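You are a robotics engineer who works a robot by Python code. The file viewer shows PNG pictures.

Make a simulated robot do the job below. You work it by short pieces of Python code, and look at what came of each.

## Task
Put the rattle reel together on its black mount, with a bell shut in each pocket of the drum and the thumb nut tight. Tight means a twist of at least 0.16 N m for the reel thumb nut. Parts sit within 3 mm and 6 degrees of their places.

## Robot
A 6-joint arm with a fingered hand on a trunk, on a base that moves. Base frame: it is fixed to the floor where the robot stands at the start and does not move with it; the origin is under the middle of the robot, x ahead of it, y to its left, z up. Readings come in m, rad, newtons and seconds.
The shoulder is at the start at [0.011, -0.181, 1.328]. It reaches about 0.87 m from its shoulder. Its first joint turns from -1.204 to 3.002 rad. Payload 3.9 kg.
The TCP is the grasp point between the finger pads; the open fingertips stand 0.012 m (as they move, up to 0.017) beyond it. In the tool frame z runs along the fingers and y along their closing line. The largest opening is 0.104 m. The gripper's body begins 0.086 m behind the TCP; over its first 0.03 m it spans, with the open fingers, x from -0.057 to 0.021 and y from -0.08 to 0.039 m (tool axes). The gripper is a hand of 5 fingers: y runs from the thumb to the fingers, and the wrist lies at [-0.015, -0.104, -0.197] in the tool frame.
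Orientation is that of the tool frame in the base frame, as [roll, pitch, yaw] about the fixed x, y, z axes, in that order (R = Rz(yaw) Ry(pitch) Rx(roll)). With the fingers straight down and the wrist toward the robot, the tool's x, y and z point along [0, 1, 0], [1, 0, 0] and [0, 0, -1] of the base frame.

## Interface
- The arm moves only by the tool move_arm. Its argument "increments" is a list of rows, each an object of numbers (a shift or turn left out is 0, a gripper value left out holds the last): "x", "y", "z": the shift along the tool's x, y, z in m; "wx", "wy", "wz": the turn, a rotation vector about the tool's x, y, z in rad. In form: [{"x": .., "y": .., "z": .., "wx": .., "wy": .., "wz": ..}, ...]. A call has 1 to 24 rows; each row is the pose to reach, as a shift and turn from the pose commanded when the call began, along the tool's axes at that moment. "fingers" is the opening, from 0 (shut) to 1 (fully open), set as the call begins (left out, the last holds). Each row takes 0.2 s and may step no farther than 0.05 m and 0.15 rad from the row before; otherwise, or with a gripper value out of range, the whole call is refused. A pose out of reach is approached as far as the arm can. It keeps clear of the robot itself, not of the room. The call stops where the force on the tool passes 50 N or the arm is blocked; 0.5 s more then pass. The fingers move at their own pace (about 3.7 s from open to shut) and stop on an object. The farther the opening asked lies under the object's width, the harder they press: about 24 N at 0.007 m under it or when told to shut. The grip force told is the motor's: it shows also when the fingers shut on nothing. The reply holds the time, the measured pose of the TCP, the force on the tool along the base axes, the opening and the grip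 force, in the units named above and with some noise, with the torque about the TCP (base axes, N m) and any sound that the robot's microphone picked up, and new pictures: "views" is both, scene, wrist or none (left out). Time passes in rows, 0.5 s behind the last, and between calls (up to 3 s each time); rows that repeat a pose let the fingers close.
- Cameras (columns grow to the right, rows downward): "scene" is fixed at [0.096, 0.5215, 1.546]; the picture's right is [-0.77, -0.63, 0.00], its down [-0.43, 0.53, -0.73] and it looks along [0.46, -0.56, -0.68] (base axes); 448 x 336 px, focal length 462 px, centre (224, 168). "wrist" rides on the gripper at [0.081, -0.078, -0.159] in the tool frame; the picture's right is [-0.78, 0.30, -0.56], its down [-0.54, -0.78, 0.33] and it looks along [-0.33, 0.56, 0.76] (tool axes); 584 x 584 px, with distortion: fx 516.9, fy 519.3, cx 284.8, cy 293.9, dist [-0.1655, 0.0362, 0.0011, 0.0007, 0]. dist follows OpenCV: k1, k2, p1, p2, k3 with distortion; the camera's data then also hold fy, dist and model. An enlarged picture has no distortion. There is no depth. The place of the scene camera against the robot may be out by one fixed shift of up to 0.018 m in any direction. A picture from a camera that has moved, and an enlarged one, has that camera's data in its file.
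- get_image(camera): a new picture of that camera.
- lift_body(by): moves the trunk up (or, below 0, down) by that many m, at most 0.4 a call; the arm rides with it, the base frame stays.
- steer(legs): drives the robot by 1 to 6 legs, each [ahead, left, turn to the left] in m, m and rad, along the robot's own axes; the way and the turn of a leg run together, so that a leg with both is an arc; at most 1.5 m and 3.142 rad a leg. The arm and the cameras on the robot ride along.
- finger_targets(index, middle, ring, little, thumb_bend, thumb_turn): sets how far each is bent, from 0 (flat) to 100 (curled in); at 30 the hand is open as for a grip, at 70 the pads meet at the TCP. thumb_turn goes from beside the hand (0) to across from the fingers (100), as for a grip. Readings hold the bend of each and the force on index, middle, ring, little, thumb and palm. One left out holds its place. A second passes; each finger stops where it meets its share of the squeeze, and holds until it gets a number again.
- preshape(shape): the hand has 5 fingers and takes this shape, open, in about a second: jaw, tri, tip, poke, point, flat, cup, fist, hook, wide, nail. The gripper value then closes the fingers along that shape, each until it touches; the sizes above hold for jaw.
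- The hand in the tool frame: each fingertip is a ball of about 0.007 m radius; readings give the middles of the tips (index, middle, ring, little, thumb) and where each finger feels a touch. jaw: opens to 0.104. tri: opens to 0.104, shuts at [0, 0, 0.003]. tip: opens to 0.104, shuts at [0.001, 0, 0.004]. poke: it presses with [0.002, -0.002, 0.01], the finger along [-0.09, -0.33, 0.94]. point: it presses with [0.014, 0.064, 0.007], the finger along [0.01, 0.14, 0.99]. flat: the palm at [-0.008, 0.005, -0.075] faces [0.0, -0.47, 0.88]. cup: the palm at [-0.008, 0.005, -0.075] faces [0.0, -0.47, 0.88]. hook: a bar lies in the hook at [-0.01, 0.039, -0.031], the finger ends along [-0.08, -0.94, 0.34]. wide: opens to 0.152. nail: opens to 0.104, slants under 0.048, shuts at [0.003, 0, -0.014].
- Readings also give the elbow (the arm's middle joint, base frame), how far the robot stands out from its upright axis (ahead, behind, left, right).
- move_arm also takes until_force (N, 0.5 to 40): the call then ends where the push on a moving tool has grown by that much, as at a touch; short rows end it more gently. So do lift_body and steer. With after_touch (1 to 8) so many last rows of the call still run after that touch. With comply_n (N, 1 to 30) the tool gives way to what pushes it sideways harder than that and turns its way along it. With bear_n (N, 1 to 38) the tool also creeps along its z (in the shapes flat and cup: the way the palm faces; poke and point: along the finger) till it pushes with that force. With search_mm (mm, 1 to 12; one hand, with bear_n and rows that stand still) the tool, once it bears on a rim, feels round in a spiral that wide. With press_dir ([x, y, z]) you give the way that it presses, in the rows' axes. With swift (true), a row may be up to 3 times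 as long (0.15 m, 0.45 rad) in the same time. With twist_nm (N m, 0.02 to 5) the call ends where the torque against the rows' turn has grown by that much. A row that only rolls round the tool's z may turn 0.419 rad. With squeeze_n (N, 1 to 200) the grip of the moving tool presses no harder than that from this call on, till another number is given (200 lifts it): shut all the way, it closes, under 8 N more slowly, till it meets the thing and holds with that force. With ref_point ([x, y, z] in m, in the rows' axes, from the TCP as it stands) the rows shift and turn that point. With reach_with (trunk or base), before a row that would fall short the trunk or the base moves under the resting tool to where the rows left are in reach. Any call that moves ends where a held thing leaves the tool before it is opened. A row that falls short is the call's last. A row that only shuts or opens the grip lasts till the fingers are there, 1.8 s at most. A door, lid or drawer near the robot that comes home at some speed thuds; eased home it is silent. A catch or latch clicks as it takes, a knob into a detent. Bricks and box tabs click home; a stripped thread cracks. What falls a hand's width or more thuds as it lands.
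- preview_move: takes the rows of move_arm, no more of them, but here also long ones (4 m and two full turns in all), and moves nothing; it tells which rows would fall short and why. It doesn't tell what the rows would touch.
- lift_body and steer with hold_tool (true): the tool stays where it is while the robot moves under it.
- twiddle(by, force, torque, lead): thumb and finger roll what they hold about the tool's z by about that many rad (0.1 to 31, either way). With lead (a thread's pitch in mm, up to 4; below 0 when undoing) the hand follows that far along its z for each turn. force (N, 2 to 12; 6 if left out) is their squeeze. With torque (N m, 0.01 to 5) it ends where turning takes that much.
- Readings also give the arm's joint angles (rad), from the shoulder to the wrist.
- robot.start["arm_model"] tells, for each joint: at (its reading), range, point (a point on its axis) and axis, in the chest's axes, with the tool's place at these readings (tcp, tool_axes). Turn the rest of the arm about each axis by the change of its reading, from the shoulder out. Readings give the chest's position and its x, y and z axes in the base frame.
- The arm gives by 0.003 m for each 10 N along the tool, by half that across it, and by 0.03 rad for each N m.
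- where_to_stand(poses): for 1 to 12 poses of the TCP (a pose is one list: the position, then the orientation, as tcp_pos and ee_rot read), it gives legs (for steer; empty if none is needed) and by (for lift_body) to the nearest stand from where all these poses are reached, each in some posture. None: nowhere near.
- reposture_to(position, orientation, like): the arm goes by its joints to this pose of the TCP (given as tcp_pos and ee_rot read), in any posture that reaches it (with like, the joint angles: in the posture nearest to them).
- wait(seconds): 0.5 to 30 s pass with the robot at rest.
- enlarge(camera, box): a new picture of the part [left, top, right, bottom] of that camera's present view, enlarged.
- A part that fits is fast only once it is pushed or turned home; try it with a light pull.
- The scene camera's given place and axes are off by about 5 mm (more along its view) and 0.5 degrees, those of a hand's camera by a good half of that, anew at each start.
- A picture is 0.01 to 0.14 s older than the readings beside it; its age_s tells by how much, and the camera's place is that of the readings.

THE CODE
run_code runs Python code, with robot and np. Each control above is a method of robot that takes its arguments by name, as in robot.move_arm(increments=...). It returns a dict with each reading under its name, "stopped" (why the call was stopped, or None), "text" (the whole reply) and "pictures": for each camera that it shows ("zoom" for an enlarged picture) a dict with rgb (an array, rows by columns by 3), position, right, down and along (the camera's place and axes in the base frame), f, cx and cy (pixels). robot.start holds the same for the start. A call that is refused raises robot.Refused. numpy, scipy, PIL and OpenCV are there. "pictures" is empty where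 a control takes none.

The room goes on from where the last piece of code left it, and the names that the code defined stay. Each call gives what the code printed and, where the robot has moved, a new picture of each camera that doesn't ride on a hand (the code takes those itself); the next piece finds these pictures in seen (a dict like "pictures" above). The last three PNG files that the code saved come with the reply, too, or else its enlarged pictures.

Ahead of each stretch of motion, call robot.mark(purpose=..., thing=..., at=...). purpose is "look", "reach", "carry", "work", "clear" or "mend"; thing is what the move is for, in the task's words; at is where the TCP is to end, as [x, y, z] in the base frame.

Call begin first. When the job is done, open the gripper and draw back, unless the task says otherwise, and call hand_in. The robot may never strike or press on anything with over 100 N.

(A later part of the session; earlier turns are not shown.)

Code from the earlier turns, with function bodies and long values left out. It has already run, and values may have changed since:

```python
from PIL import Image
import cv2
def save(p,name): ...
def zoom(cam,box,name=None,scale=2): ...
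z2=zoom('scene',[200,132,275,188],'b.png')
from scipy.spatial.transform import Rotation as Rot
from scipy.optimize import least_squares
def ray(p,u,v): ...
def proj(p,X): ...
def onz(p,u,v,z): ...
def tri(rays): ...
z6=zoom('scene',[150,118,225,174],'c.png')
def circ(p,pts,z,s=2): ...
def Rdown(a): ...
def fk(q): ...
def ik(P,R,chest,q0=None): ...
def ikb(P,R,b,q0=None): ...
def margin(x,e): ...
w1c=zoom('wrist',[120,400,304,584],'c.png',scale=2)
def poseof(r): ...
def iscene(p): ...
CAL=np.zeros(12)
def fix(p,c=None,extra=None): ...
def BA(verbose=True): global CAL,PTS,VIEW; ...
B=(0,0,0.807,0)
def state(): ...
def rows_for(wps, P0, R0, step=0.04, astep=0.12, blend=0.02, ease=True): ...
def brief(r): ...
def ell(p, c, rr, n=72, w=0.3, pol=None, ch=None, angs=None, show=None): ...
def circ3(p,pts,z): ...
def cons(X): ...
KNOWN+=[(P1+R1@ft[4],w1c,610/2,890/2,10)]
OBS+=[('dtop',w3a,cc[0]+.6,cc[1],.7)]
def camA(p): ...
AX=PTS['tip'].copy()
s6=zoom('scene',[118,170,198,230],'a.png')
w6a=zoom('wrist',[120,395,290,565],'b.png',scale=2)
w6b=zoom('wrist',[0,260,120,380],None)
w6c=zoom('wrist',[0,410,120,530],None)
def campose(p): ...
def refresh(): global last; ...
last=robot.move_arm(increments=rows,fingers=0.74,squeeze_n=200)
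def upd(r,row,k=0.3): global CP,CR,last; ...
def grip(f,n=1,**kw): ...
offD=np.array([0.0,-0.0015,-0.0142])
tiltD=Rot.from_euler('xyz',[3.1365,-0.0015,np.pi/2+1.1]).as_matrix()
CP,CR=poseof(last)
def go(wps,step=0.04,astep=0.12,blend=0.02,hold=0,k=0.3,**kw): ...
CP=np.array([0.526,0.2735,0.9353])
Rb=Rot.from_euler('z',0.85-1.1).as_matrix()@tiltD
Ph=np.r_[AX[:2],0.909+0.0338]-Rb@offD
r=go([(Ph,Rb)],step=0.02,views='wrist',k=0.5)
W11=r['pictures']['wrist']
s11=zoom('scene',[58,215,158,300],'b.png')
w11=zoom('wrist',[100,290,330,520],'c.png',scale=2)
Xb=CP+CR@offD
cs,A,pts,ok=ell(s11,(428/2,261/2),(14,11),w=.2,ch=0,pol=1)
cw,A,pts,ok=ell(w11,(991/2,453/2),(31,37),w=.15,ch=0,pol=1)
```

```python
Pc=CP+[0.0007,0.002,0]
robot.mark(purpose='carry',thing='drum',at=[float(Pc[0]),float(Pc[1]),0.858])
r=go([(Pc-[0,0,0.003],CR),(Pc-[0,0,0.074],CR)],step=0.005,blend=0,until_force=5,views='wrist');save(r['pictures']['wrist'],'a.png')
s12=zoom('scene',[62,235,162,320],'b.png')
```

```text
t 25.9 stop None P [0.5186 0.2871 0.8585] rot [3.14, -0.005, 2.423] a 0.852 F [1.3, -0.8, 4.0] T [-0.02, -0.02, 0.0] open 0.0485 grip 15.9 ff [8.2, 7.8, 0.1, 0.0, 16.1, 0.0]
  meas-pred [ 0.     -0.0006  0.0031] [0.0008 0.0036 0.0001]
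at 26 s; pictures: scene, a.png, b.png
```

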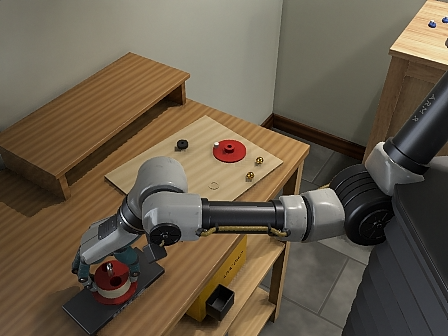

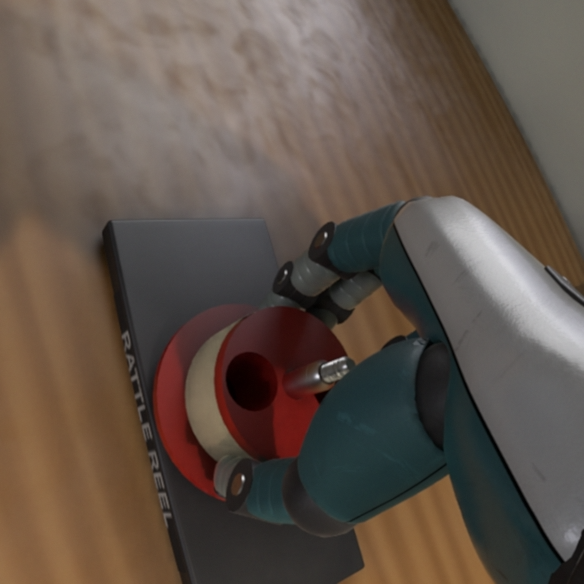

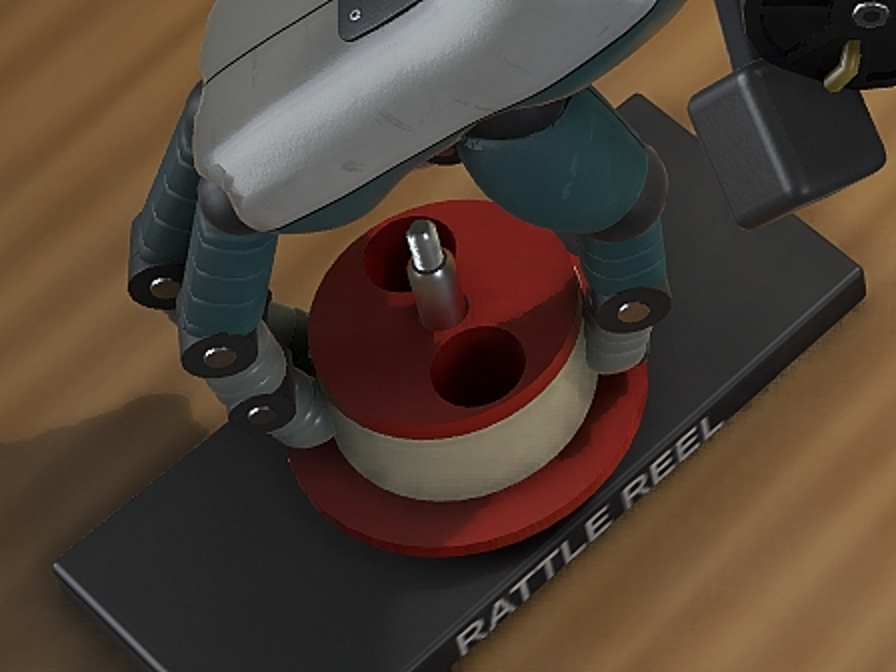

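```python
zb=PTS['BFR'][2];zd=PTS['col'][2]+0.0338
print('tip now',onz(fix(s12),421/2,228/2,AX[2]))
cc,A,pts,ok=ell(s12,(478/2,366/2),(24,20),w=.15,ch=0,pol=1);print(cc,ok,circ3(s12,pts,zd))
BELL=[onz(fix(z2),u/2,v/2,zb+0.0083) for u,v in [(603,523),(714.5,339)]];print(BELL)
for X in BELL: print('dia',np.array([93.5,91,88])/2*((X-fix(z2)['position'])@z2['along'])/z2['f'])
NUT=onz(fix(z6),389/2,301/2,zb+0.016);print(NUT)
Pq=np.r_[CP[:2],0.925]
for X in BELL:
  for a in (0.0,0.2,0.35):
    Rx=Rdown(a)
    rows=rows_for([(Pq,CR),(np.array([0.52,0.15,0.935]),Rdown(0.6)),(np.r_[X[:2],0.875],Rx),(np.r_[X[:2],0.838],Rx)],CP,CR,step=0.04)
    print(a,len(rows),robot.preview_move(increments=rows)['text'].split('\n')[0],ikb(X,Rx,B))
```

```text
tip now [0.5174 0.285  0.902 ]
[239.0373 183.3778] 1.0 [0.5003 0.29   0.01   0.0001]
[array([ 0.4999, -0.0932,  0.8368]), array([ 0.5139, -0.1479,  0.8368])]
dia [0.0174 0.0169 0.0163]
dia [0.018  0.0175 0.0169]
[ 0.6861 -0.0734  0.8445]
0.0 14 every row is in reach (array([-0.5667,  0.61  ,  2.0006, -0.1073, -1.1019,  1.2666]), np.float64(1.7825851974211213e-12))
0.2 14 every row is in reach (array([-0.6441,  0.7189,  2.0018, -0.0381, -0.9354,  1.1911]), np.float64(2.2521919898734696e-10))
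0.35 14 every row is in reach (array([-0.699 ,  0.8052,  1.9924,  0.0118, -0.8043,  1.1337]), np.float64(5.7542218585187975e-09))
0.0 15 would fall short: row 13 (row 13: the arm can't take that pose from this posture; short by 0.014 m and 0.035 rad; another posture of the arm reaches the last pose; with reach_with the robot looks for a place from which the rows are in reach) (array([-0.7938,  0.918 ,  1.9614, -0.066 , -0.9208,  1.6007]), np.float64(4.2236541854151915e-10))
0.2 15 would fall short: row 13, 14 (row 13: the arm can't take that pose from this posture; short by 0.04 m and 0.052 rad; another posture of the arm reaches the last pose; with reach_with the robot looks for a place from which the rows are in reach) (array([-0.9087,  1.0571,  1.924 , -0.1205, -0.7125,  1.6514]), np.float64(6.479642477469013e-12))
0.35 15 would fall short: row 12, 13, 14, 15 (row 12: the arm can't take that pose from this posture; short by 0.016 m and 0.017 rad; another posture of the arm reaches the last pose; with reach_with the robot looks for a place from which the rows are in reach) (array([-1.0078,  1.1848,  1.8683, -0.2453, -0.5478,  1.7905]), np.float64(8.235027620748017e-11))
at 26 s; pictures: scene
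```

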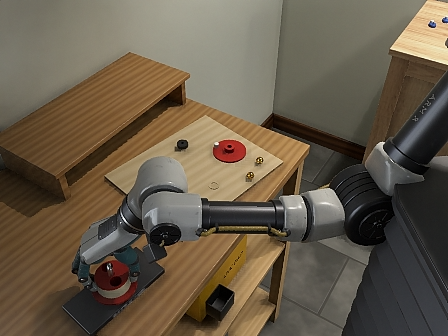

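```python
CP=CP+[0,0,-0.0005]
Pq=np.array([0.518,0.272,0.925])
robot.mark(purpose='clear',thing='drum',at=Pq.tolist())
rows=[{}]+rows_for([(np.r_[CP[:2],0.915],CR),(Pq,CR)],CP,CR,step=0.03,blend=0.01)
r=robot.move_arm(increments=rows,fingers=0.68);brief(r);upd(r,rows[-1])
Rx=Rdown(0.2);Pb=np.r_[BELL[0][:2],0.868]-Rx@[0,0.0012,0]
robot.mark(purpose='reach',thing='bell',at=[float(Pb[0]),float(Pb[1]),0.841])
r=go([(np.array([0.515,0.15,0.93]),Rdown(0.62)),(Pb+[0,0.015,0.02],Rdown(0.22)),(Pb,Rx)],step=0.045,fingers=0.33,views='wrist',k=0.5);save(r['pictures']['wrist'],'a.png');print(r['fingertips'])
s13=zoom('scene',[210,135,290,195],'b.png')
w13=zoom('wrist',[160,320,330,490],'c.png',scale=2)
```

```text
t 28.8 stop None P [0.5157 0.2717 0.9253] rot [-3.142, -0.003, 2.424] a 0.853 F [-0.3, -0.3, 0.0] T [0.02, -0.02, 0.01] open 0.0728 grip 0.0 ff [0.0, 0.0, 0.1, 0.1, 0.0, 0.1]
  meas-pred [-0.0023 -0.0003  0.0003] [-0.0016  0.0018  0.0011]
t 31.9 stop None P [ 0.4981 -0.0931  0.8702] rot [3.139, -0.002, 1.773] a 0.202 F [0.1, -0.1, -0.3] T [0.0, 0.02, 0.01] open 0.0328 grip 0.0 ff [0.0, 0.0, 0.0, 0.0, 0.1, 0.0]
  meas-pred [-0.0006  0.0003  0.0022] [ 0.0025 -0.0021  0.0022]
[[0.0087, 0.0234, 0.0043], [-0.0089, 0.0249, 0.0039], [-0.0252, -0.0072, -0.0551], [-0.0358, -0.0079, -0.0619], [0.0003, -0.0249, 0.0031]]
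at 32 s; pictures: scene, a.png, b.png, c.png
```

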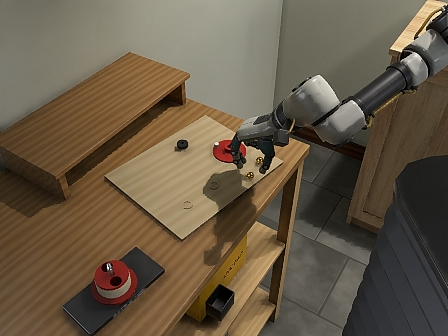

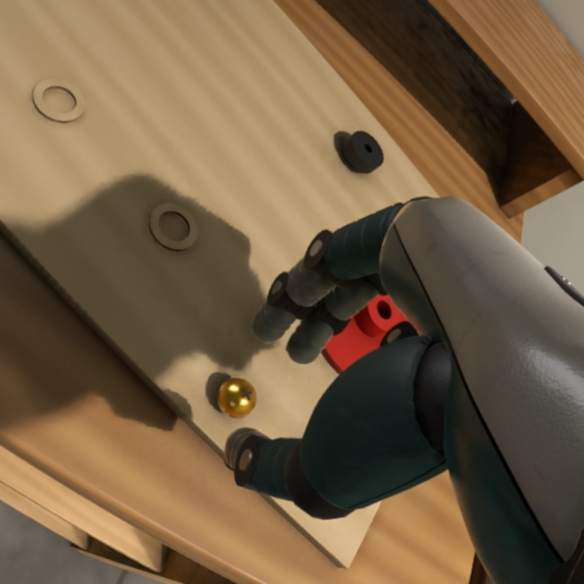

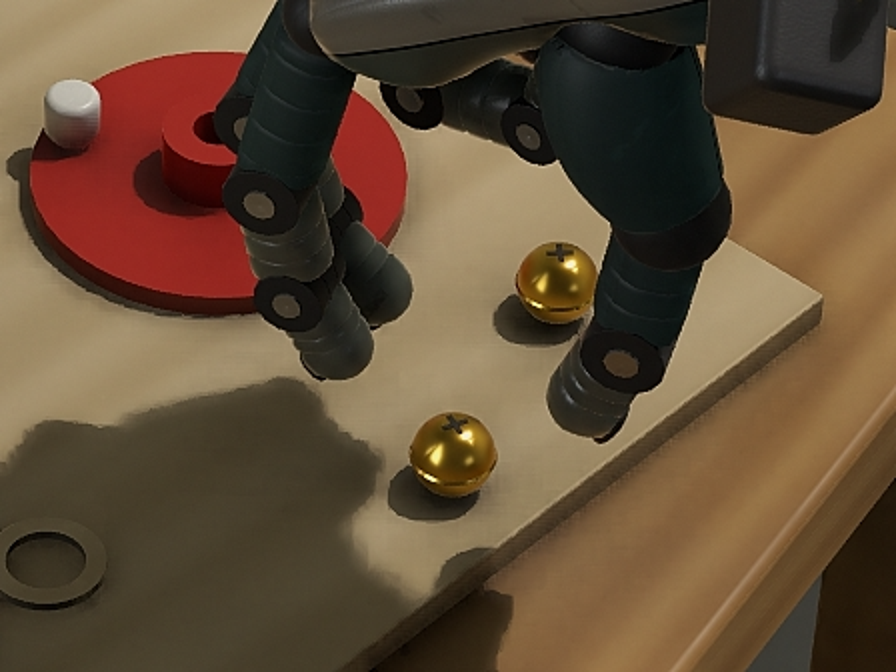

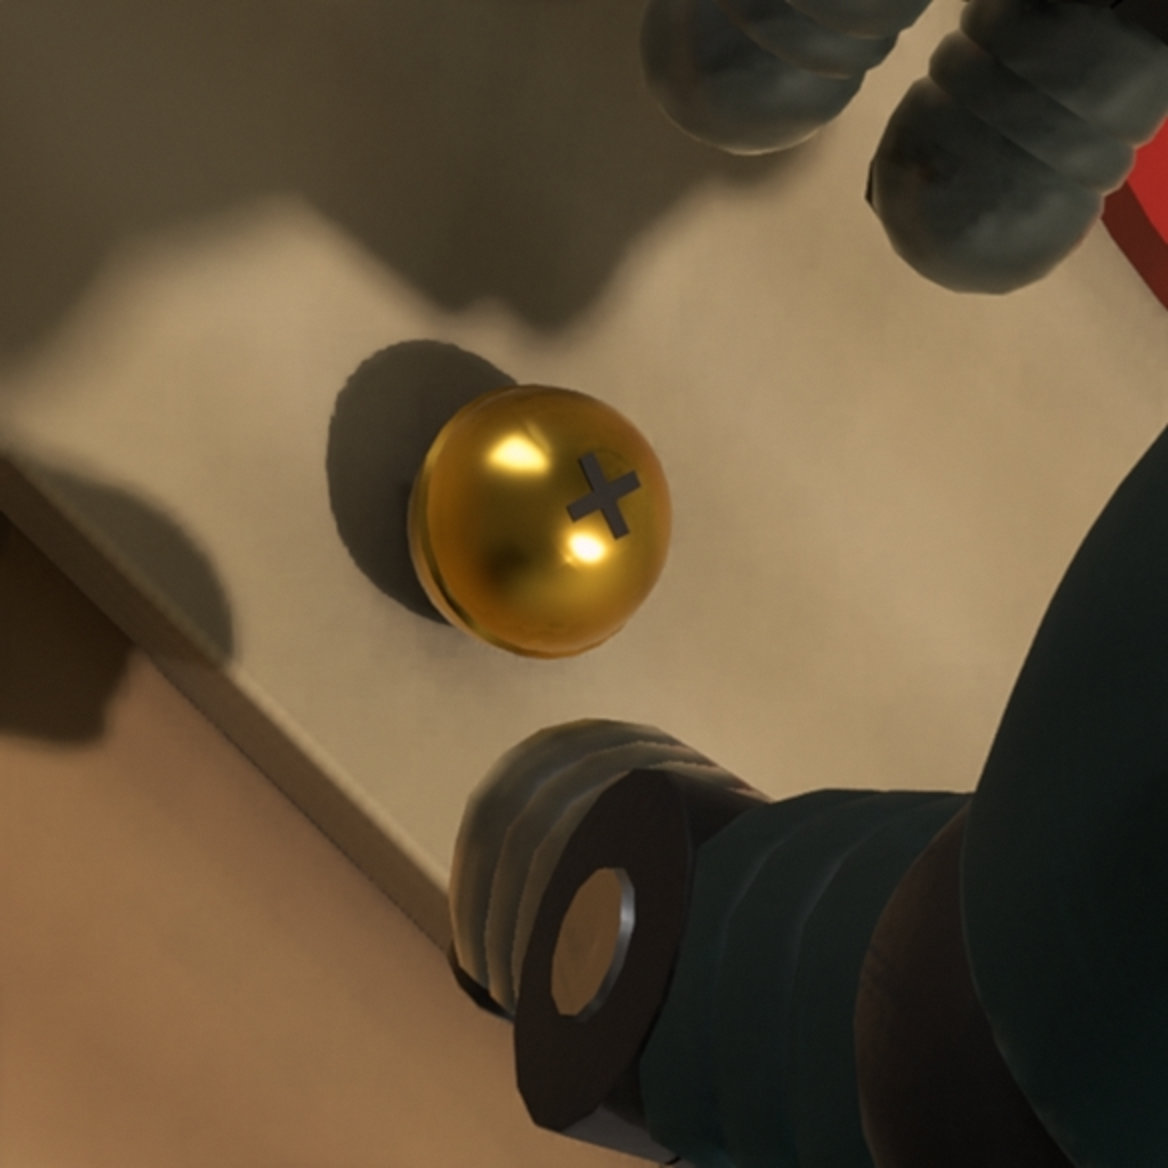

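```python
wa=zoom('wrist',[310,100,410,200]);wb=zoom('wrist',[10,50,110,150]);wc=zoom('wrist',[125,175,225,275]);wd=zoom('wrist',[295,484,395,584]);we=zoom('wrist',[320,270,420,370]);wf=zoom('wrist',[235,280,335,380])
Image.fromarray(np.hstack([wa['rgb'],wb['rgb']]).astype(np.uint8)).save('a.png')
Image.fromarray(np.hstack([wc['rgb'],wd['rgb']]).astype(np.uint8)).save('b.png')
im=np.array(wf['rgb']).astype(np.uint8).copy()
Pw,Rw=campose(wf)
for t in np.array(last['fingertips'])[[0,1]]:
    X=Pw+Rw@t;u=proj(fix(wf),X)[0];rad=0.007*wf['f']/((X-wf['position'])@wf['along']);print(u,rad)
    cv2.circle(im,tuple(int(round(v)) for v in u),int(rad),(0,255,0),1)
Image.fromarray(np.hstack([we['rgb'],im]).astype(np.uint8)).save('c.png')
print('scene tips',proj(fix(s13),CP+np.array(last['fingertips'])[[0,1,4]]@CR.T)*2)
print('bell',onz(fix(w13),541/2,521/2,zb+0.0083),BELL[0],Pw,CP)
```

```text
[203.5922 264.2533] 101.99633049582626
[408.1903 372.9825] 98.92261511861963
scene tips [[338.2986 342.8161]
 [370.8896 285.5207]
 [582.9089 392.258 ]]
bell [ 0.5015 -0.0942  0.8368] [ 0.4999 -0.0932  0.8368] [ 0.5    -0.0933  0.869 ] [ 0.4984 -0.0933  0.8691]
at 32 s; pictures: a.png, b.png, c.png
```

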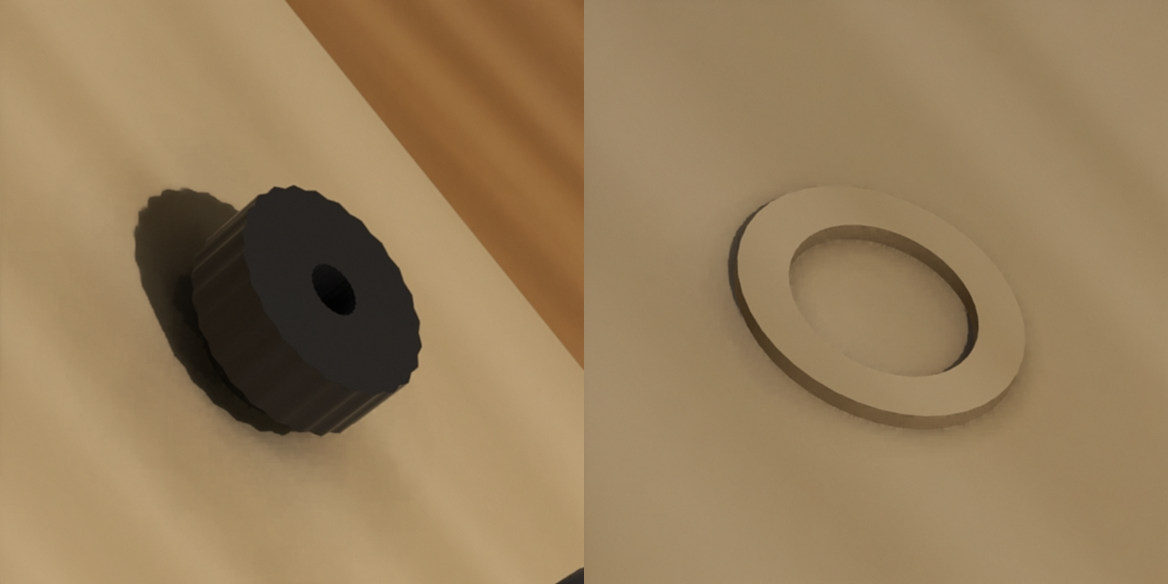

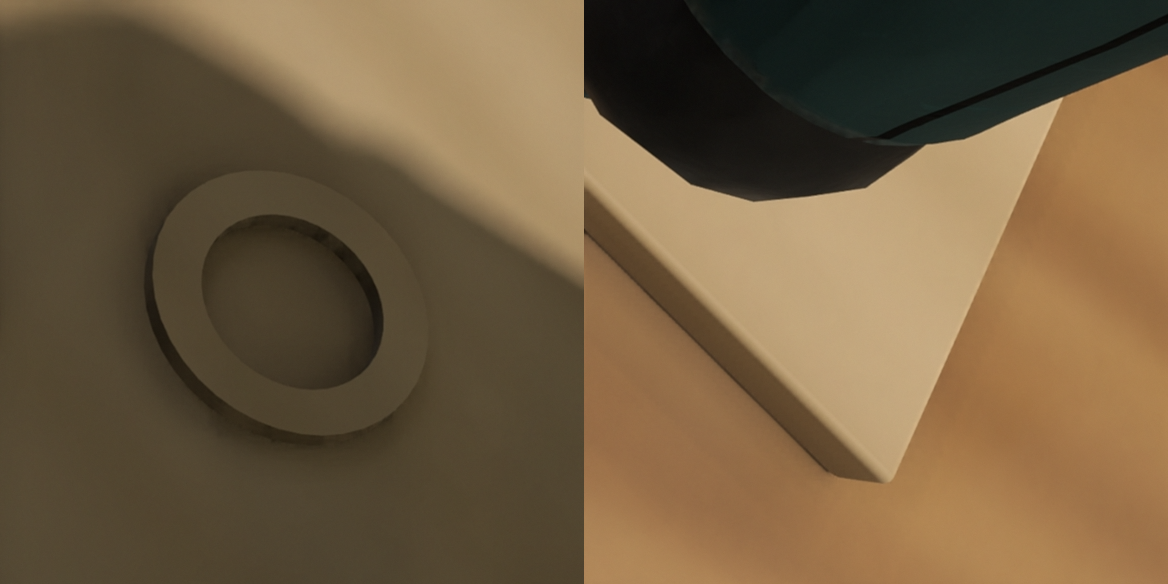

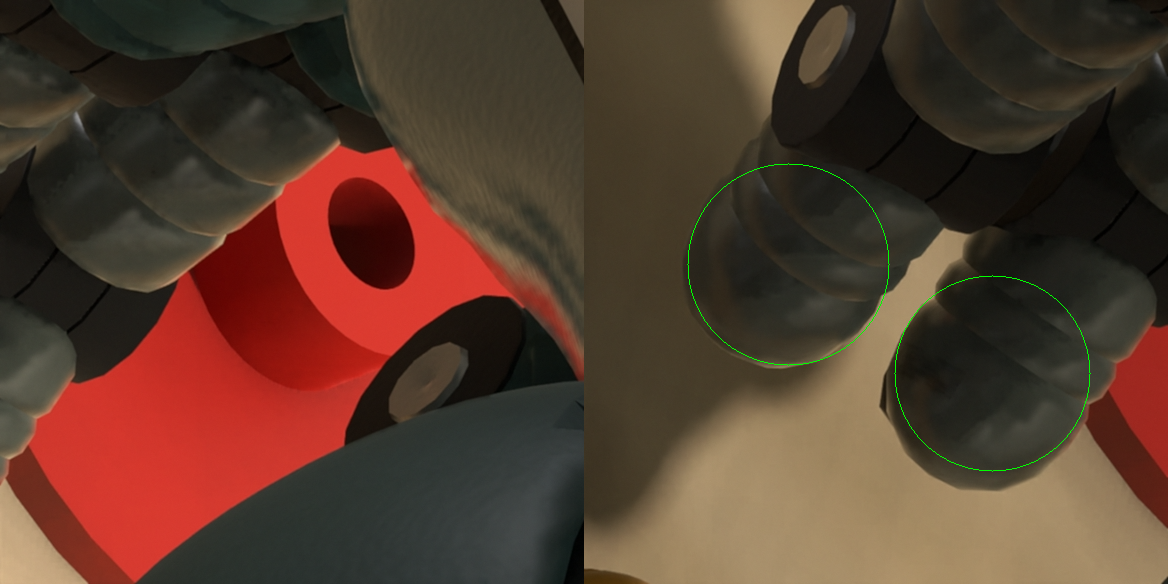

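```python
Ptc=np.array([0.0808,-0.0785,-0.1588])
OBS+=[('nut',wa,334,289.5,1),('nut',z6,388.5/2,300.5/2,.7),('ring1',wb,885-584,300,1.5),('ring2',wc,294,301,1.5),('BNR',wd,890-584,483,3),('hub',we,372,233,1.5),
('bell0',w13,541/2,521/2,1.5),('bell0',z2,603/2,523/2,.7),('x0',w13,603/2,495/2,1),('x0',z2,604/2,490/2,.7),
('d2',s6,209.96,131.4,.5),('d2',w6a,379.6,267.2,1),('MFR',w6b,379,287,3),('BNL',w6c,617-584,318,2)]
Pw,Rw=campose(wf);ft=np.array(last['fingertips'])
Pw1,Rw1=campose(w1c)
KNOWN=KNOWN[:2]+[(Pw1+Rw1@[0.0001,-0.0597,0.0019],w1c,305,445,10),(Pw+Rw@ft[0],wf,201,266,12),(Pw+Rw@ft[1],wf,402,388,12),
 (CP+CR@ft[0],s13,337/2,342/2,3),(CP+CR@ft[1],s13,377/2,288/2,3),(CP+CR@ft[4],s13,586/2,397/2,3)]
cons1=cons
def cons(X): return cons1(X)+[(X['d2'][2]-X['dtop'][2])/1e-4]
import inspect
def BA(verbose=True):
    global CAL,PTS,VIEW
    names=sorted({o[0] for o in OBS});n=len(names)
    vk=sorted({tuple(np.round(o[1]['position'],4)) for o in OBS if not iscene(o[1])})
    x0=[CAL]
    for k in names:
        o=[o for o in OBS if o[0]==k][0];x0.append(onz(fix(o[1]),o[2],o[3],0.84))
    x0.append(np.zeros(6*len(vk)));x0=np.concatenate(x0)
    sig=np.r_[[.012]*3,[.006]*3,[.002,.002,.003],[.004]*3]
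    def f(x):
        c=x[:12];X={k:x[12+3*i:15+3*i] for i,k in enumerate(names)};E=x[12+3*n:].reshape(-1,6)
        r=[];cache={}
        for k,p,u,v,s in OBS:
            if id(p) not in cache: cache[id(p)]=fix(p,c,None if iscene(p) else E[vk.index(tuple(np.round(p['position'],4)))])
            r+=list((proj(cache[id(p)],X[k])[0]-[u,v])/s)
        for Y,p,u,v,s in KNOWN: r+=list((proj(fix(p,c),Y)[0]-[u,v])/s)
        return np.r_[r,cons(X),c/sig,(E/np.r_[[8e-4]*3,[2e-3]*3]).ravel()]
    s=least_squares(f,x0,x_scale=1e-3)
    CAL=s.x[:12];PTS={k:s.x[12+3*i:15+3*i] for i,k in enumerate(names)};VIEW=dict(zip(vk,s.x[12+3*n:].reshape(-1,6)))
    sd=np.sqrt(np.diag(np.linalg.pinv(s.jac.T@s.jac)))
    print('cost',s.cost,'CAL',CAL,'\nsd',sd[:12])
    for i,k in enumerate(names):print(k,PTS[k],sd[12+3*i:15+3*i])
    for k in vk:print(np.array(k),VIEW[k])
    print([(o[0] if isinstance(o[0],str) else 'known',s.fun[2*i:2*i+2].round(1).tolist()) for i,o in enumerate(OBS+KNOWN) if np.abs(s.fun[2*i:2*i+2]).max()>1])
BA()
```

```text
cost 8.862865740439277 CAL [-0.0123 -0.0027  0.0006  0.0028  0.006  -0.0029  0.0025  0.0008  0.
  0.0002 -0.0038  0.0013] 
sd [0.0027 0.0022 0.0025 0.0019 0.0028 0.002  0.0006 0.0007 0.001  0.0024
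 0.0023 0.002 ]
BFL [0.7589 0.107  0.8269] [0.0014 0.0008 0.0012]
BFR [ 0.7326 -0.2103  0.8269] [0.0014 0.0012 0.0012]
BNL [0.5016 0.1283 0.8269] [0.0008 0.0006 0.0012]
BNR [ 0.4754 -0.189   0.8269] [0.0008 0.0011 0.0012]
MFR [0.5557 0.1997 0.83  ] [0.0009 0.0007 0.0013]
TC [ 0.4637 -0.2872  0.8173] [0.0011 0.0014 0.0019]
bell0 [ 0.5018 -0.0955  0.8341] [0.0008 0.0009 0.0014]
col [0.5189 0.2842 0.8371] [0.001  0.0009 0.0014]
cov [ 0.5931 -0.1353  0.8314] [0.001  0.0009 0.0013]
d2 [0.6051 0.0941 0.8608] [0.0009 0.0006 0.0011]
dfl [0.6224 0.036  0.8309] [0.0009 0.0006 0.0013]
dtop [0.6224 0.036  0.8608] [0.0009 0.0006 0.0011]
hub [ 0.5931 -0.1353  0.844 ] [0.001  0.0009 0.0013]
nut [ 0.6896 -0.0766  0.8408] [0.0013 0.0008 0.0013]
pk1 [0.6054 0.0392 0.8608] [0.0009 0.0006 0.0011]
pk2 [0.6396 0.0326 0.8608] [0.001  0.0006 0.0011]
ring1 [0.5554 0.0541 0.8286] [0.0008 0.0006 0.0012]
ring2 [ 0.5489 -0.0256  0.8286] [0.0008 0.0006 0.0012]
sh [0.5189 0.2842 0.8883] [0.001  0.0009 0.0013]
tip [0.5189 0.2842 0.9004] [0.001  0.0009 0.0012]
x0 [ 0.5016 -0.0952  0.8427] [0.0008 0.0008 0.0014]
[ 0.3925 -0.2577  1.0973] [0.0002 0.0001 0.0003 0.0009 0.0003 0.0004]
[ 0.4048 -0.0308  1.028 ] [-0.0003  0.0002 -0.0004 -0.0004 -0.0006 -0.0002]
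[0.4573 0.1048 1.0975] [ 0.0003  0.     -0.0002 -0.0001 -0.0004  0.0008]
[0.474  0.1264 1.1127] [-0.0002 -0.      0.0002 -0.0002 -0.0001  0.0003]
[0.5075 0.0158 1.0532] [ 0.0005 -0.0006  0.0001 -0.0004 -0.0001 -0.0009]
[0.5096 0.0148 1.0115] [ 0.0004  0.0006  0.0004  0.0009  0.0004 -0.0001]
[]
at 32 s; pictures: none, as the robot has not moved
```

```python
zb=PTS['BFR'][2];zd=PTS['col'][2]+0.0339;AX=PTS['tip'].copy()
Pg=np.array([0.5014,-0.095,zb+0.0122])-Rx@[0,0.0012,0]
robot.mark(purpose='reach',thing='bell',at=Pg.tolist())
r=go([(Pg+[0,0,0.016],Rx),(Pg,Rx)],step=0.005,blend=0.005,fingers=0.26,until_force=2.5);print(r['fingertips'],r.get('touch'))
w14=zoom('wrist',[190,310,350,470],'a.png',scale=1)
s14=zoom('scene',[212,145,287,201],'b.png')
```

```text
t 34.4 stop stopped in row 8: the force on the tool changed by as much as was asked; the commanded pose now lies on the row's line, as far along as the tool got P [ 0.5011 -0.0935  0.8393] rot [3.139, 0.0, 1.773] a 0.202 F [-0.9, 0.4, -0.3] T [0.04, 0.02, -0.04] open 0.028 grip 0.1 ff [0.2, 0.3, 0.0, 0.0, 0.1, 0.1]
  > stopped in row 8: the force on the tool changed by as much as was asked; the commanded pose now lies on the row's line, as far along as the tool got
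[[0.0092, 0.0198, 0.0035], [-0.0098, 0.0202, 0.0038], [-0.0251, -0.0063, -0.0554], [-0.0371, -0.0083, -0.0617], [-0.0002, -0.0204, 0.0031]] [[0.0115, 0.0207, 0.0119], [-0.0131, 0.0181, 0.012], None, None, None]
at 34 s; pictures: scene, a.png, b.png
```

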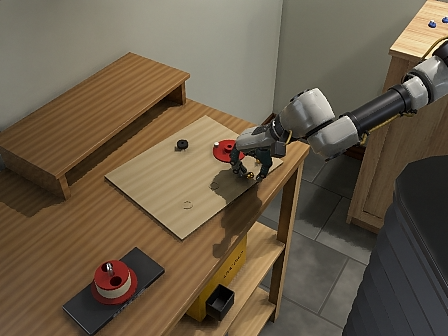

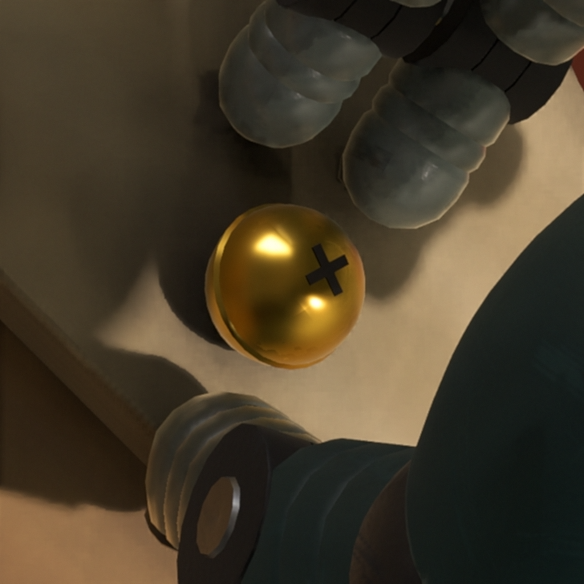

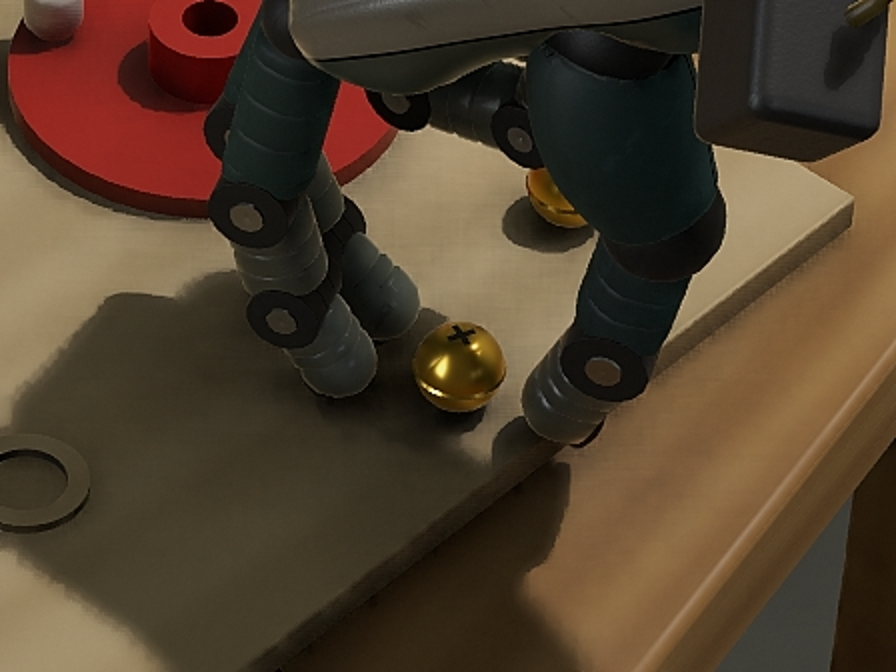

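```python
def intool(p,u,v,zt):
    P,R=campose(p);o,d=ray(fix(p),u,v);o=R.T@(o-P);d=R.T@d;return o+d*(zt-o[2])/d[2]
b=intool(w14,287,286,0.004);print(b)
robot.mark(purpose='reach',thing='bell',at=(CP+[0,0,0.001]).tolist())
row={'x':float(b[0]),'y':float(b[1]-0.0012),'z':-0.0008}
r=robot.move_arm(increments=[row]*5,fingers=0.0,squeeze_n=8);brief(r);upd(r,row);print(r['fingertips'],r.get('touch'))
w15=zoom('wrist',[190,310,350,470],'a.png',scale=1)
s15=zoom('scene',[212,145,287,201],'b.png')
```

```text
[-0.0003 -0.0003  0.004 ]
t 35.9 stop None P [ 0.4994 -0.095   0.8392] rot [3.139, 0.0, 1.773] a 0.202 F [-0.4, -1.4, 1.0] T [0.01, 0.0, -0.01] open 0.0104 grip 6.5 ff [4.6, 1.7, 0.1, 0.1, 5.5, 0.0]
  meas-pred [-0.0003 -0.0009 -0.0009] [0. 0. 0.]
[[0.0096, 0.0113, 0.0042], [-0.0093, 0.0102, 0.0022], [-0.0243, -0.0063, -0.0592], [-0.0361, -0.0078, -0.065], [-0.0008, -0.0127, 0.0023]] [[0.0071, 0.0066, 0.0035], [-0.0056, 0.006, 0.0024], None, None, [0.0006, -0.0072, 0.0032]]
at 36 s; pictures: scene, a.png, b.png
```

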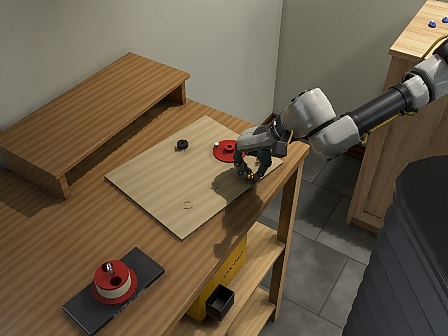

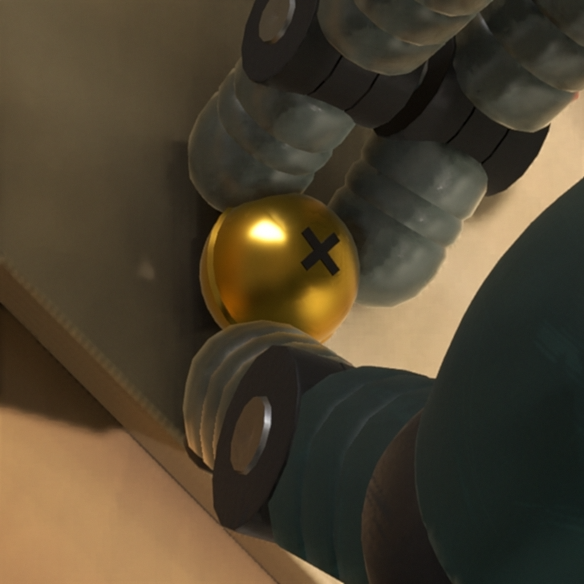

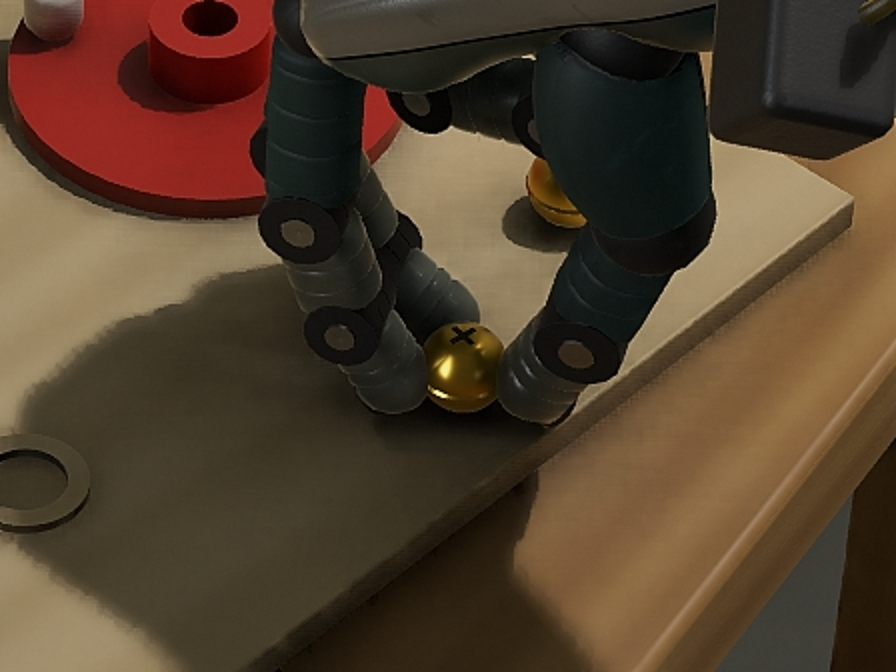

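```python
robot.mark(purpose='carry',thing='bell',at=[0.536,0.279,0.885])
r=go([(CP+[0,0,0.014],CR)],step=0.006);print(r['fingertips'],r.get('touch'))
w16=zoom('wrist',[190,310,350,470],'a.png',scale=1)
s16=zoom('scene',[76,252,151,308],'b.png')
```

```text
t 37.2 stop None P [ 0.5002 -0.0957  0.853 ] rot [3.139, 0.0, 1.775] a 0.204 F [0.5, 0.4, -0.1] T [0.02, 0.01, 0.03] open 0.0079 grip 7.9 ff [5.2, 2.1, 0.0, 0.0, 6.8, 0.0]
  meas-pred [ 0.0006 -0.0013 -0.0008] [ 0.    -0.     0.002]
[[0.0091, 0.0117, 0.0048], [-0.0088, 0.009, 0.0028], [-0.0252, -0.0046, -0.0655], [-0.037, -0.0059, -0.0711], [-0.0001, -0.0127, 0.0026]] [[0.0071, 0.0069, 0.0044], [-0.0053, 0.0058, 0.0029], None, None, [0.0008, -0.0074, 0.0027]]
at 37 s; pictures: scene, a.png, b.png
```

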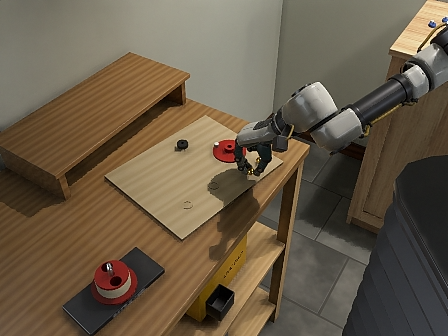

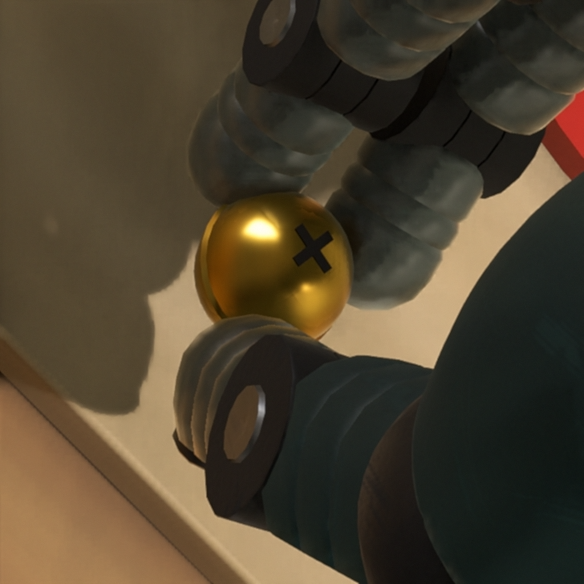

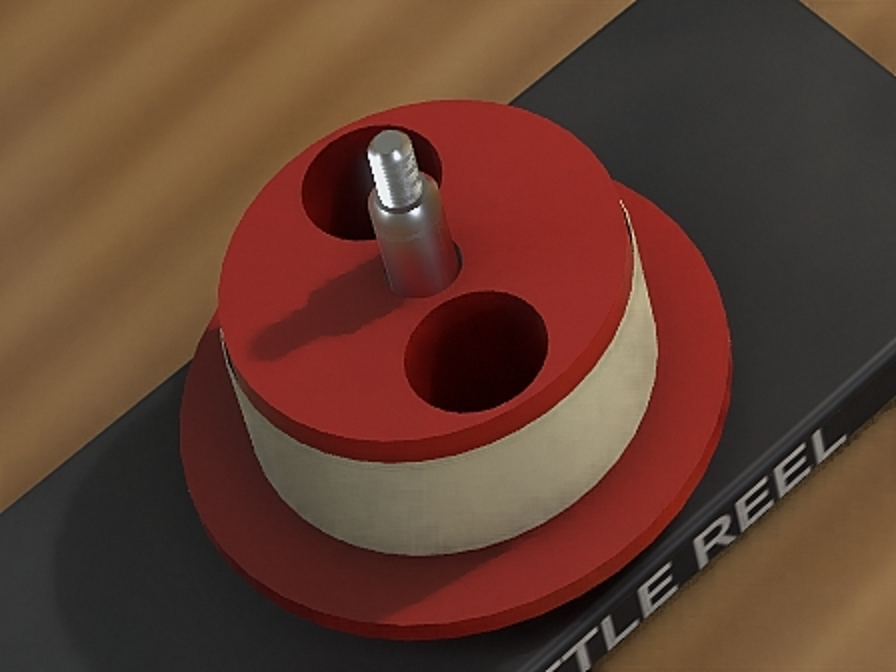

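```python
cc,A,pts,ok=ell(s16,(476/2,351/2),(36,30),w=.15,ch=0,pol=1);pkN=circ3(s16,pts,zd);print(ok,pkN)
pkF=circ3(s16,np.array([(302,195),(442,168),(355,240),(385,125),(325,146),(318,226)])/2,zd);print(pkF, onz(fix(s16),390/2,143/2,AX[2]))
offB=intool(w16,274,272,0.0043);print(offB)
Rx=Rdown(1.5);Ph=np.r_[pkN[:2],0.896]-Rx@np.r_[offB[:2],0]
robot.mark(purpose='carry',thing='bell',at=[float(Ph[0]),float(Ph[1]),0.885])
r=go([(np.array([0.505,0.0,0.91]),Rdown(0.42)),(Ph+[0,-0.06,0.04],Rdown(1.35)),(Ph+[0,0,0.03],Rx),(Ph,Rx)],step=0.028,astep=0.11,blend=0.015,views='wrist',k=0.5);print(r['fingertips'],r.get('touch'))
w17=zoom('wrist',[170,300,370,500],'a.png',scale=2)
s17=zoom('scene',[76,242,156,302],'b.png')
```

```text
1.0 [0.5018 0.289  0.0101 0.    ]
[0.5354 0.2795 0.01   0.0001] [0.5188 0.284  0.9004]
[0.0015 0.0005 0.0043]
t 41.8 stop None P [0.5043 0.2857 0.8953] rot [-3.138, -0.003, 3.066] a 1.495 F [0.2, 0.8, 0.5] T [-0.01, 0.03, -0.02] open 0.0075 grip 7.8 ff [5.3, 2.2, 0.1, 0.0, 6.9, 0.0]
  meas-pred [ 0.001  -0.0027 -0.0007] [-0.0034  0.0033 -0.0048]
[[0.0091, 0.0117, 0.0048], [-0.0088, 0.009, 0.0028], [-0.0252, -0.0046, -0.0655], [-0.037, -0.0059, -0.0711], [-0.0001, -0.0127, 0.0026]] [[0.0068, 0.0068, 0.0041], [-0.0047, 0.0065, 0.0036], None, None, [0.001, -0.0075, 0.0037]]
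at 42 s; pictures: scene, a.png, b.png
```

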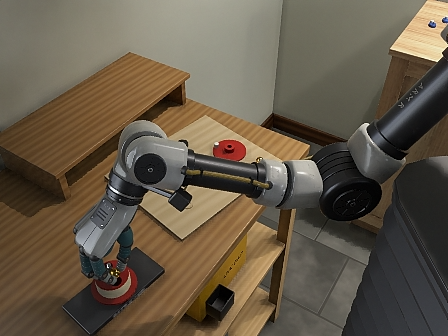

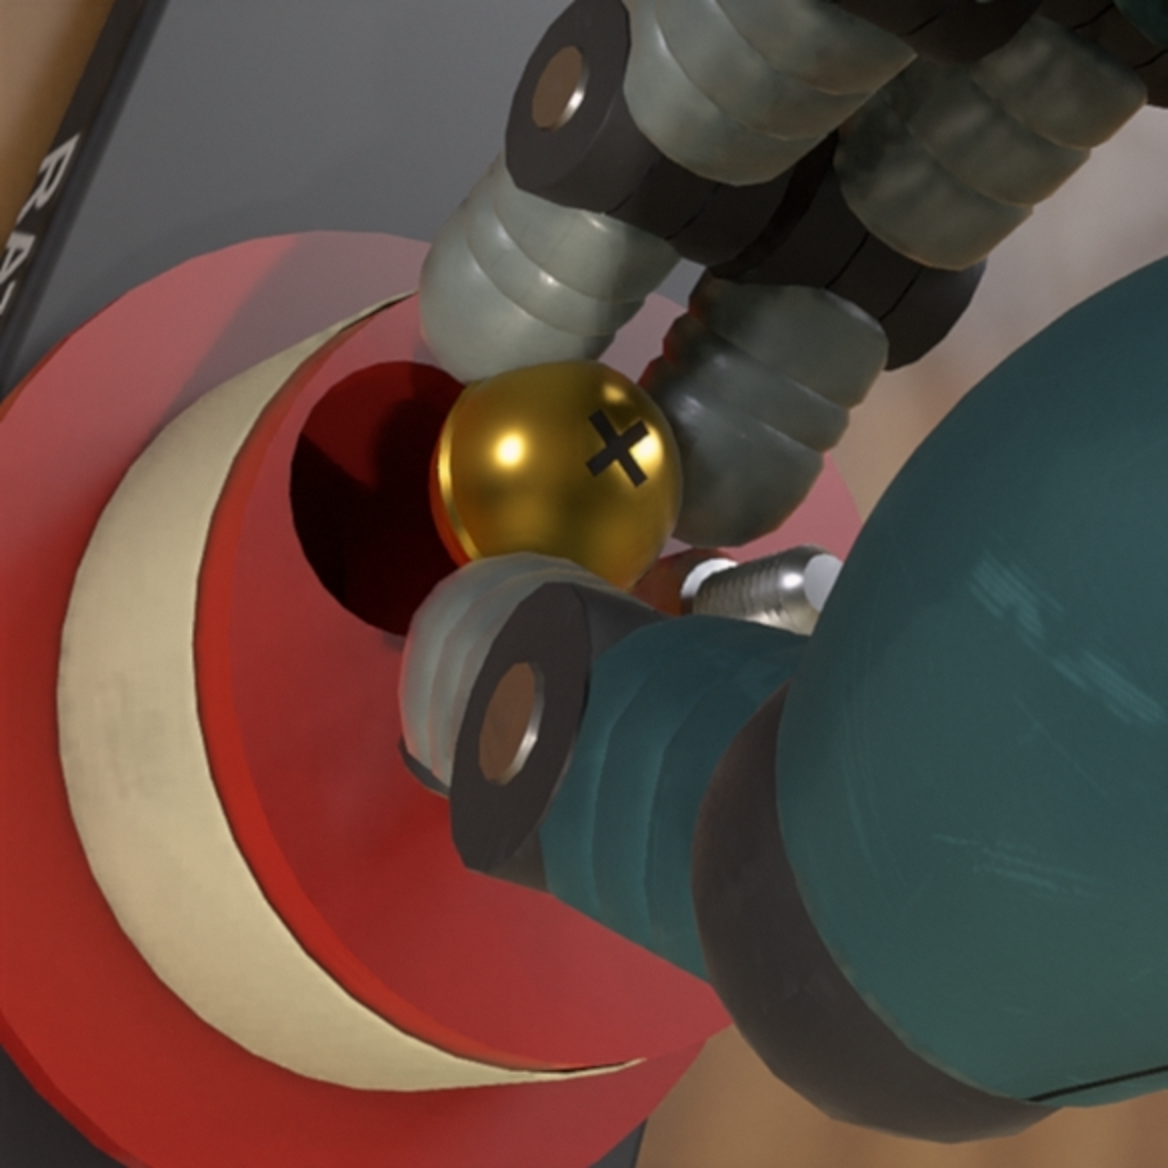

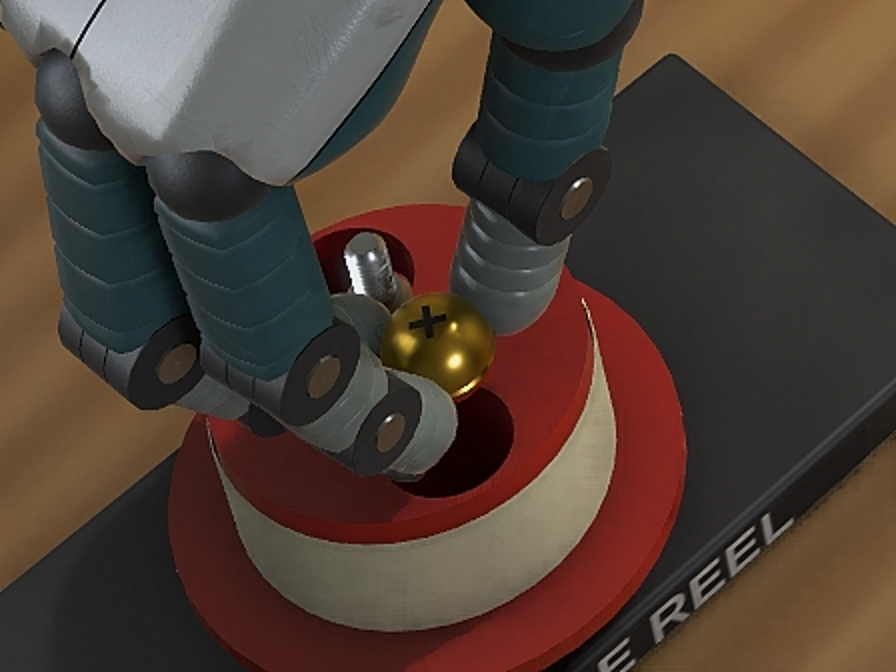

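```python
def circT(p,pts,zt,rad=None):
    P=np.array([intool(p,u,v,zt) for u,v in pts])
    s=least_squares(lambda x: np.r_[np.hypot(P[:,0]-x[0],P[:,1]-x[1])-x[2],0 if rad is None else 3*(x[2]-rad)],[*P[:,:2].mean(0),0.01])
    return np.r_[s.x,np.std(s.fun)]
print(CP,campose(w17)[0])
h=CP[2]-zd
pk=circT(w17,np.array([(290,490),(405,360),(400,636),(322,395),(322,586),(455,372)])/2,h,0.01);bb=intool(w17,557/2,484/2,0.0043);print(pk,bb,CR@np.r_[pk[:2]-bb[:2],0])
Xs=onz(fix(s17),439/2,347/2,CP[2]-0.0043);print(Xs,pkN[:2]-Xs[:2])
```

```text
[0.5038 0.287  0.8956] [0.5029 0.2851 0.8957]
[0.0025 0.0039 0.01   0.0001] [0.0016 0.0008 0.0043] [-0.0006  0.0032 -0.    ]
[0.5023 0.2859 0.8913] [-0.0006  0.0031]
at 42 s; pictures: none, as the robot has not moved
```

```python
Pc=np.r_[CP[:2]+[-0.0006,0.0031],0.8845]
robot.mark(purpose='carry',thing='bell',at=Pc.tolist())
r=go([(Pc+[0,0,0.005],CR),(Pc,CR)],step=0.004,blend=0.003,until_force=3)
w18=zoom('wrist',[170,300,370,500]);print(r.get('touch'))
robot.mark(purpose='clear',thing='bell',at=[float(Pc[0]),float(Pc[1]),0.93])
r=grip(0.22);print([l for l in r['text'].split('\n') if 'sound' in l or 'heard' in l])
w19=zoom('wrist',[170,300,370,500])
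Image.fromarray(np.hstack([w18['rgb'],w19['rgb']]).astype(np.uint8)).save('a.png')
s19=zoom('scene',[76,242,156,302],'b.png')
```

```text
t 43.0 stop None P [0.5046 0.2914 0.8853] rot [-3.138, -0.003, 3.066] a 1.495 F [-0.2, 0.0, 0.4] T [0.0, -0.01, 0.01] open 0.0075 grip 7.9 ff [5.9, 2.3, 0.0, 0.0, 7.2, 0.0]
  meas-pred [0.0014 0.0013 0.0008] [-0.0017  0.0016 -0.0024]
[[0.0068, 0.0071, 0.0038], [-0.005, 0.0056, 0.0043], None, None, [0.0006, -0.0069, 0.0025]]
t 44.3 stop None P [0.5043 0.2914 0.8854] rot [-3.138, -0.003, 3.066] a 1.495 F [-0.1, -1.2, 0.5] T [-0.01, -0.02, -0.01] open 0.0234 grip 0.1 ff [0.0, 0.0, 0.0, 0.0, 0.0, 0.1]
[[0.0095, 0.0183, 0.0044], [-0.0089, 0.0181, 0.0035], [-0.0252, -0.007, -0.0581], [-0.0357, -0.0081, -0.0629], [0.0006, -0.0196, 0.0028]] None
  meas-pred [0.0007 0.0009 0.0007] [-0.0012  0.0011 -0.0017]
[]
at 44 s; pictures: scene, a.png, b.png
```

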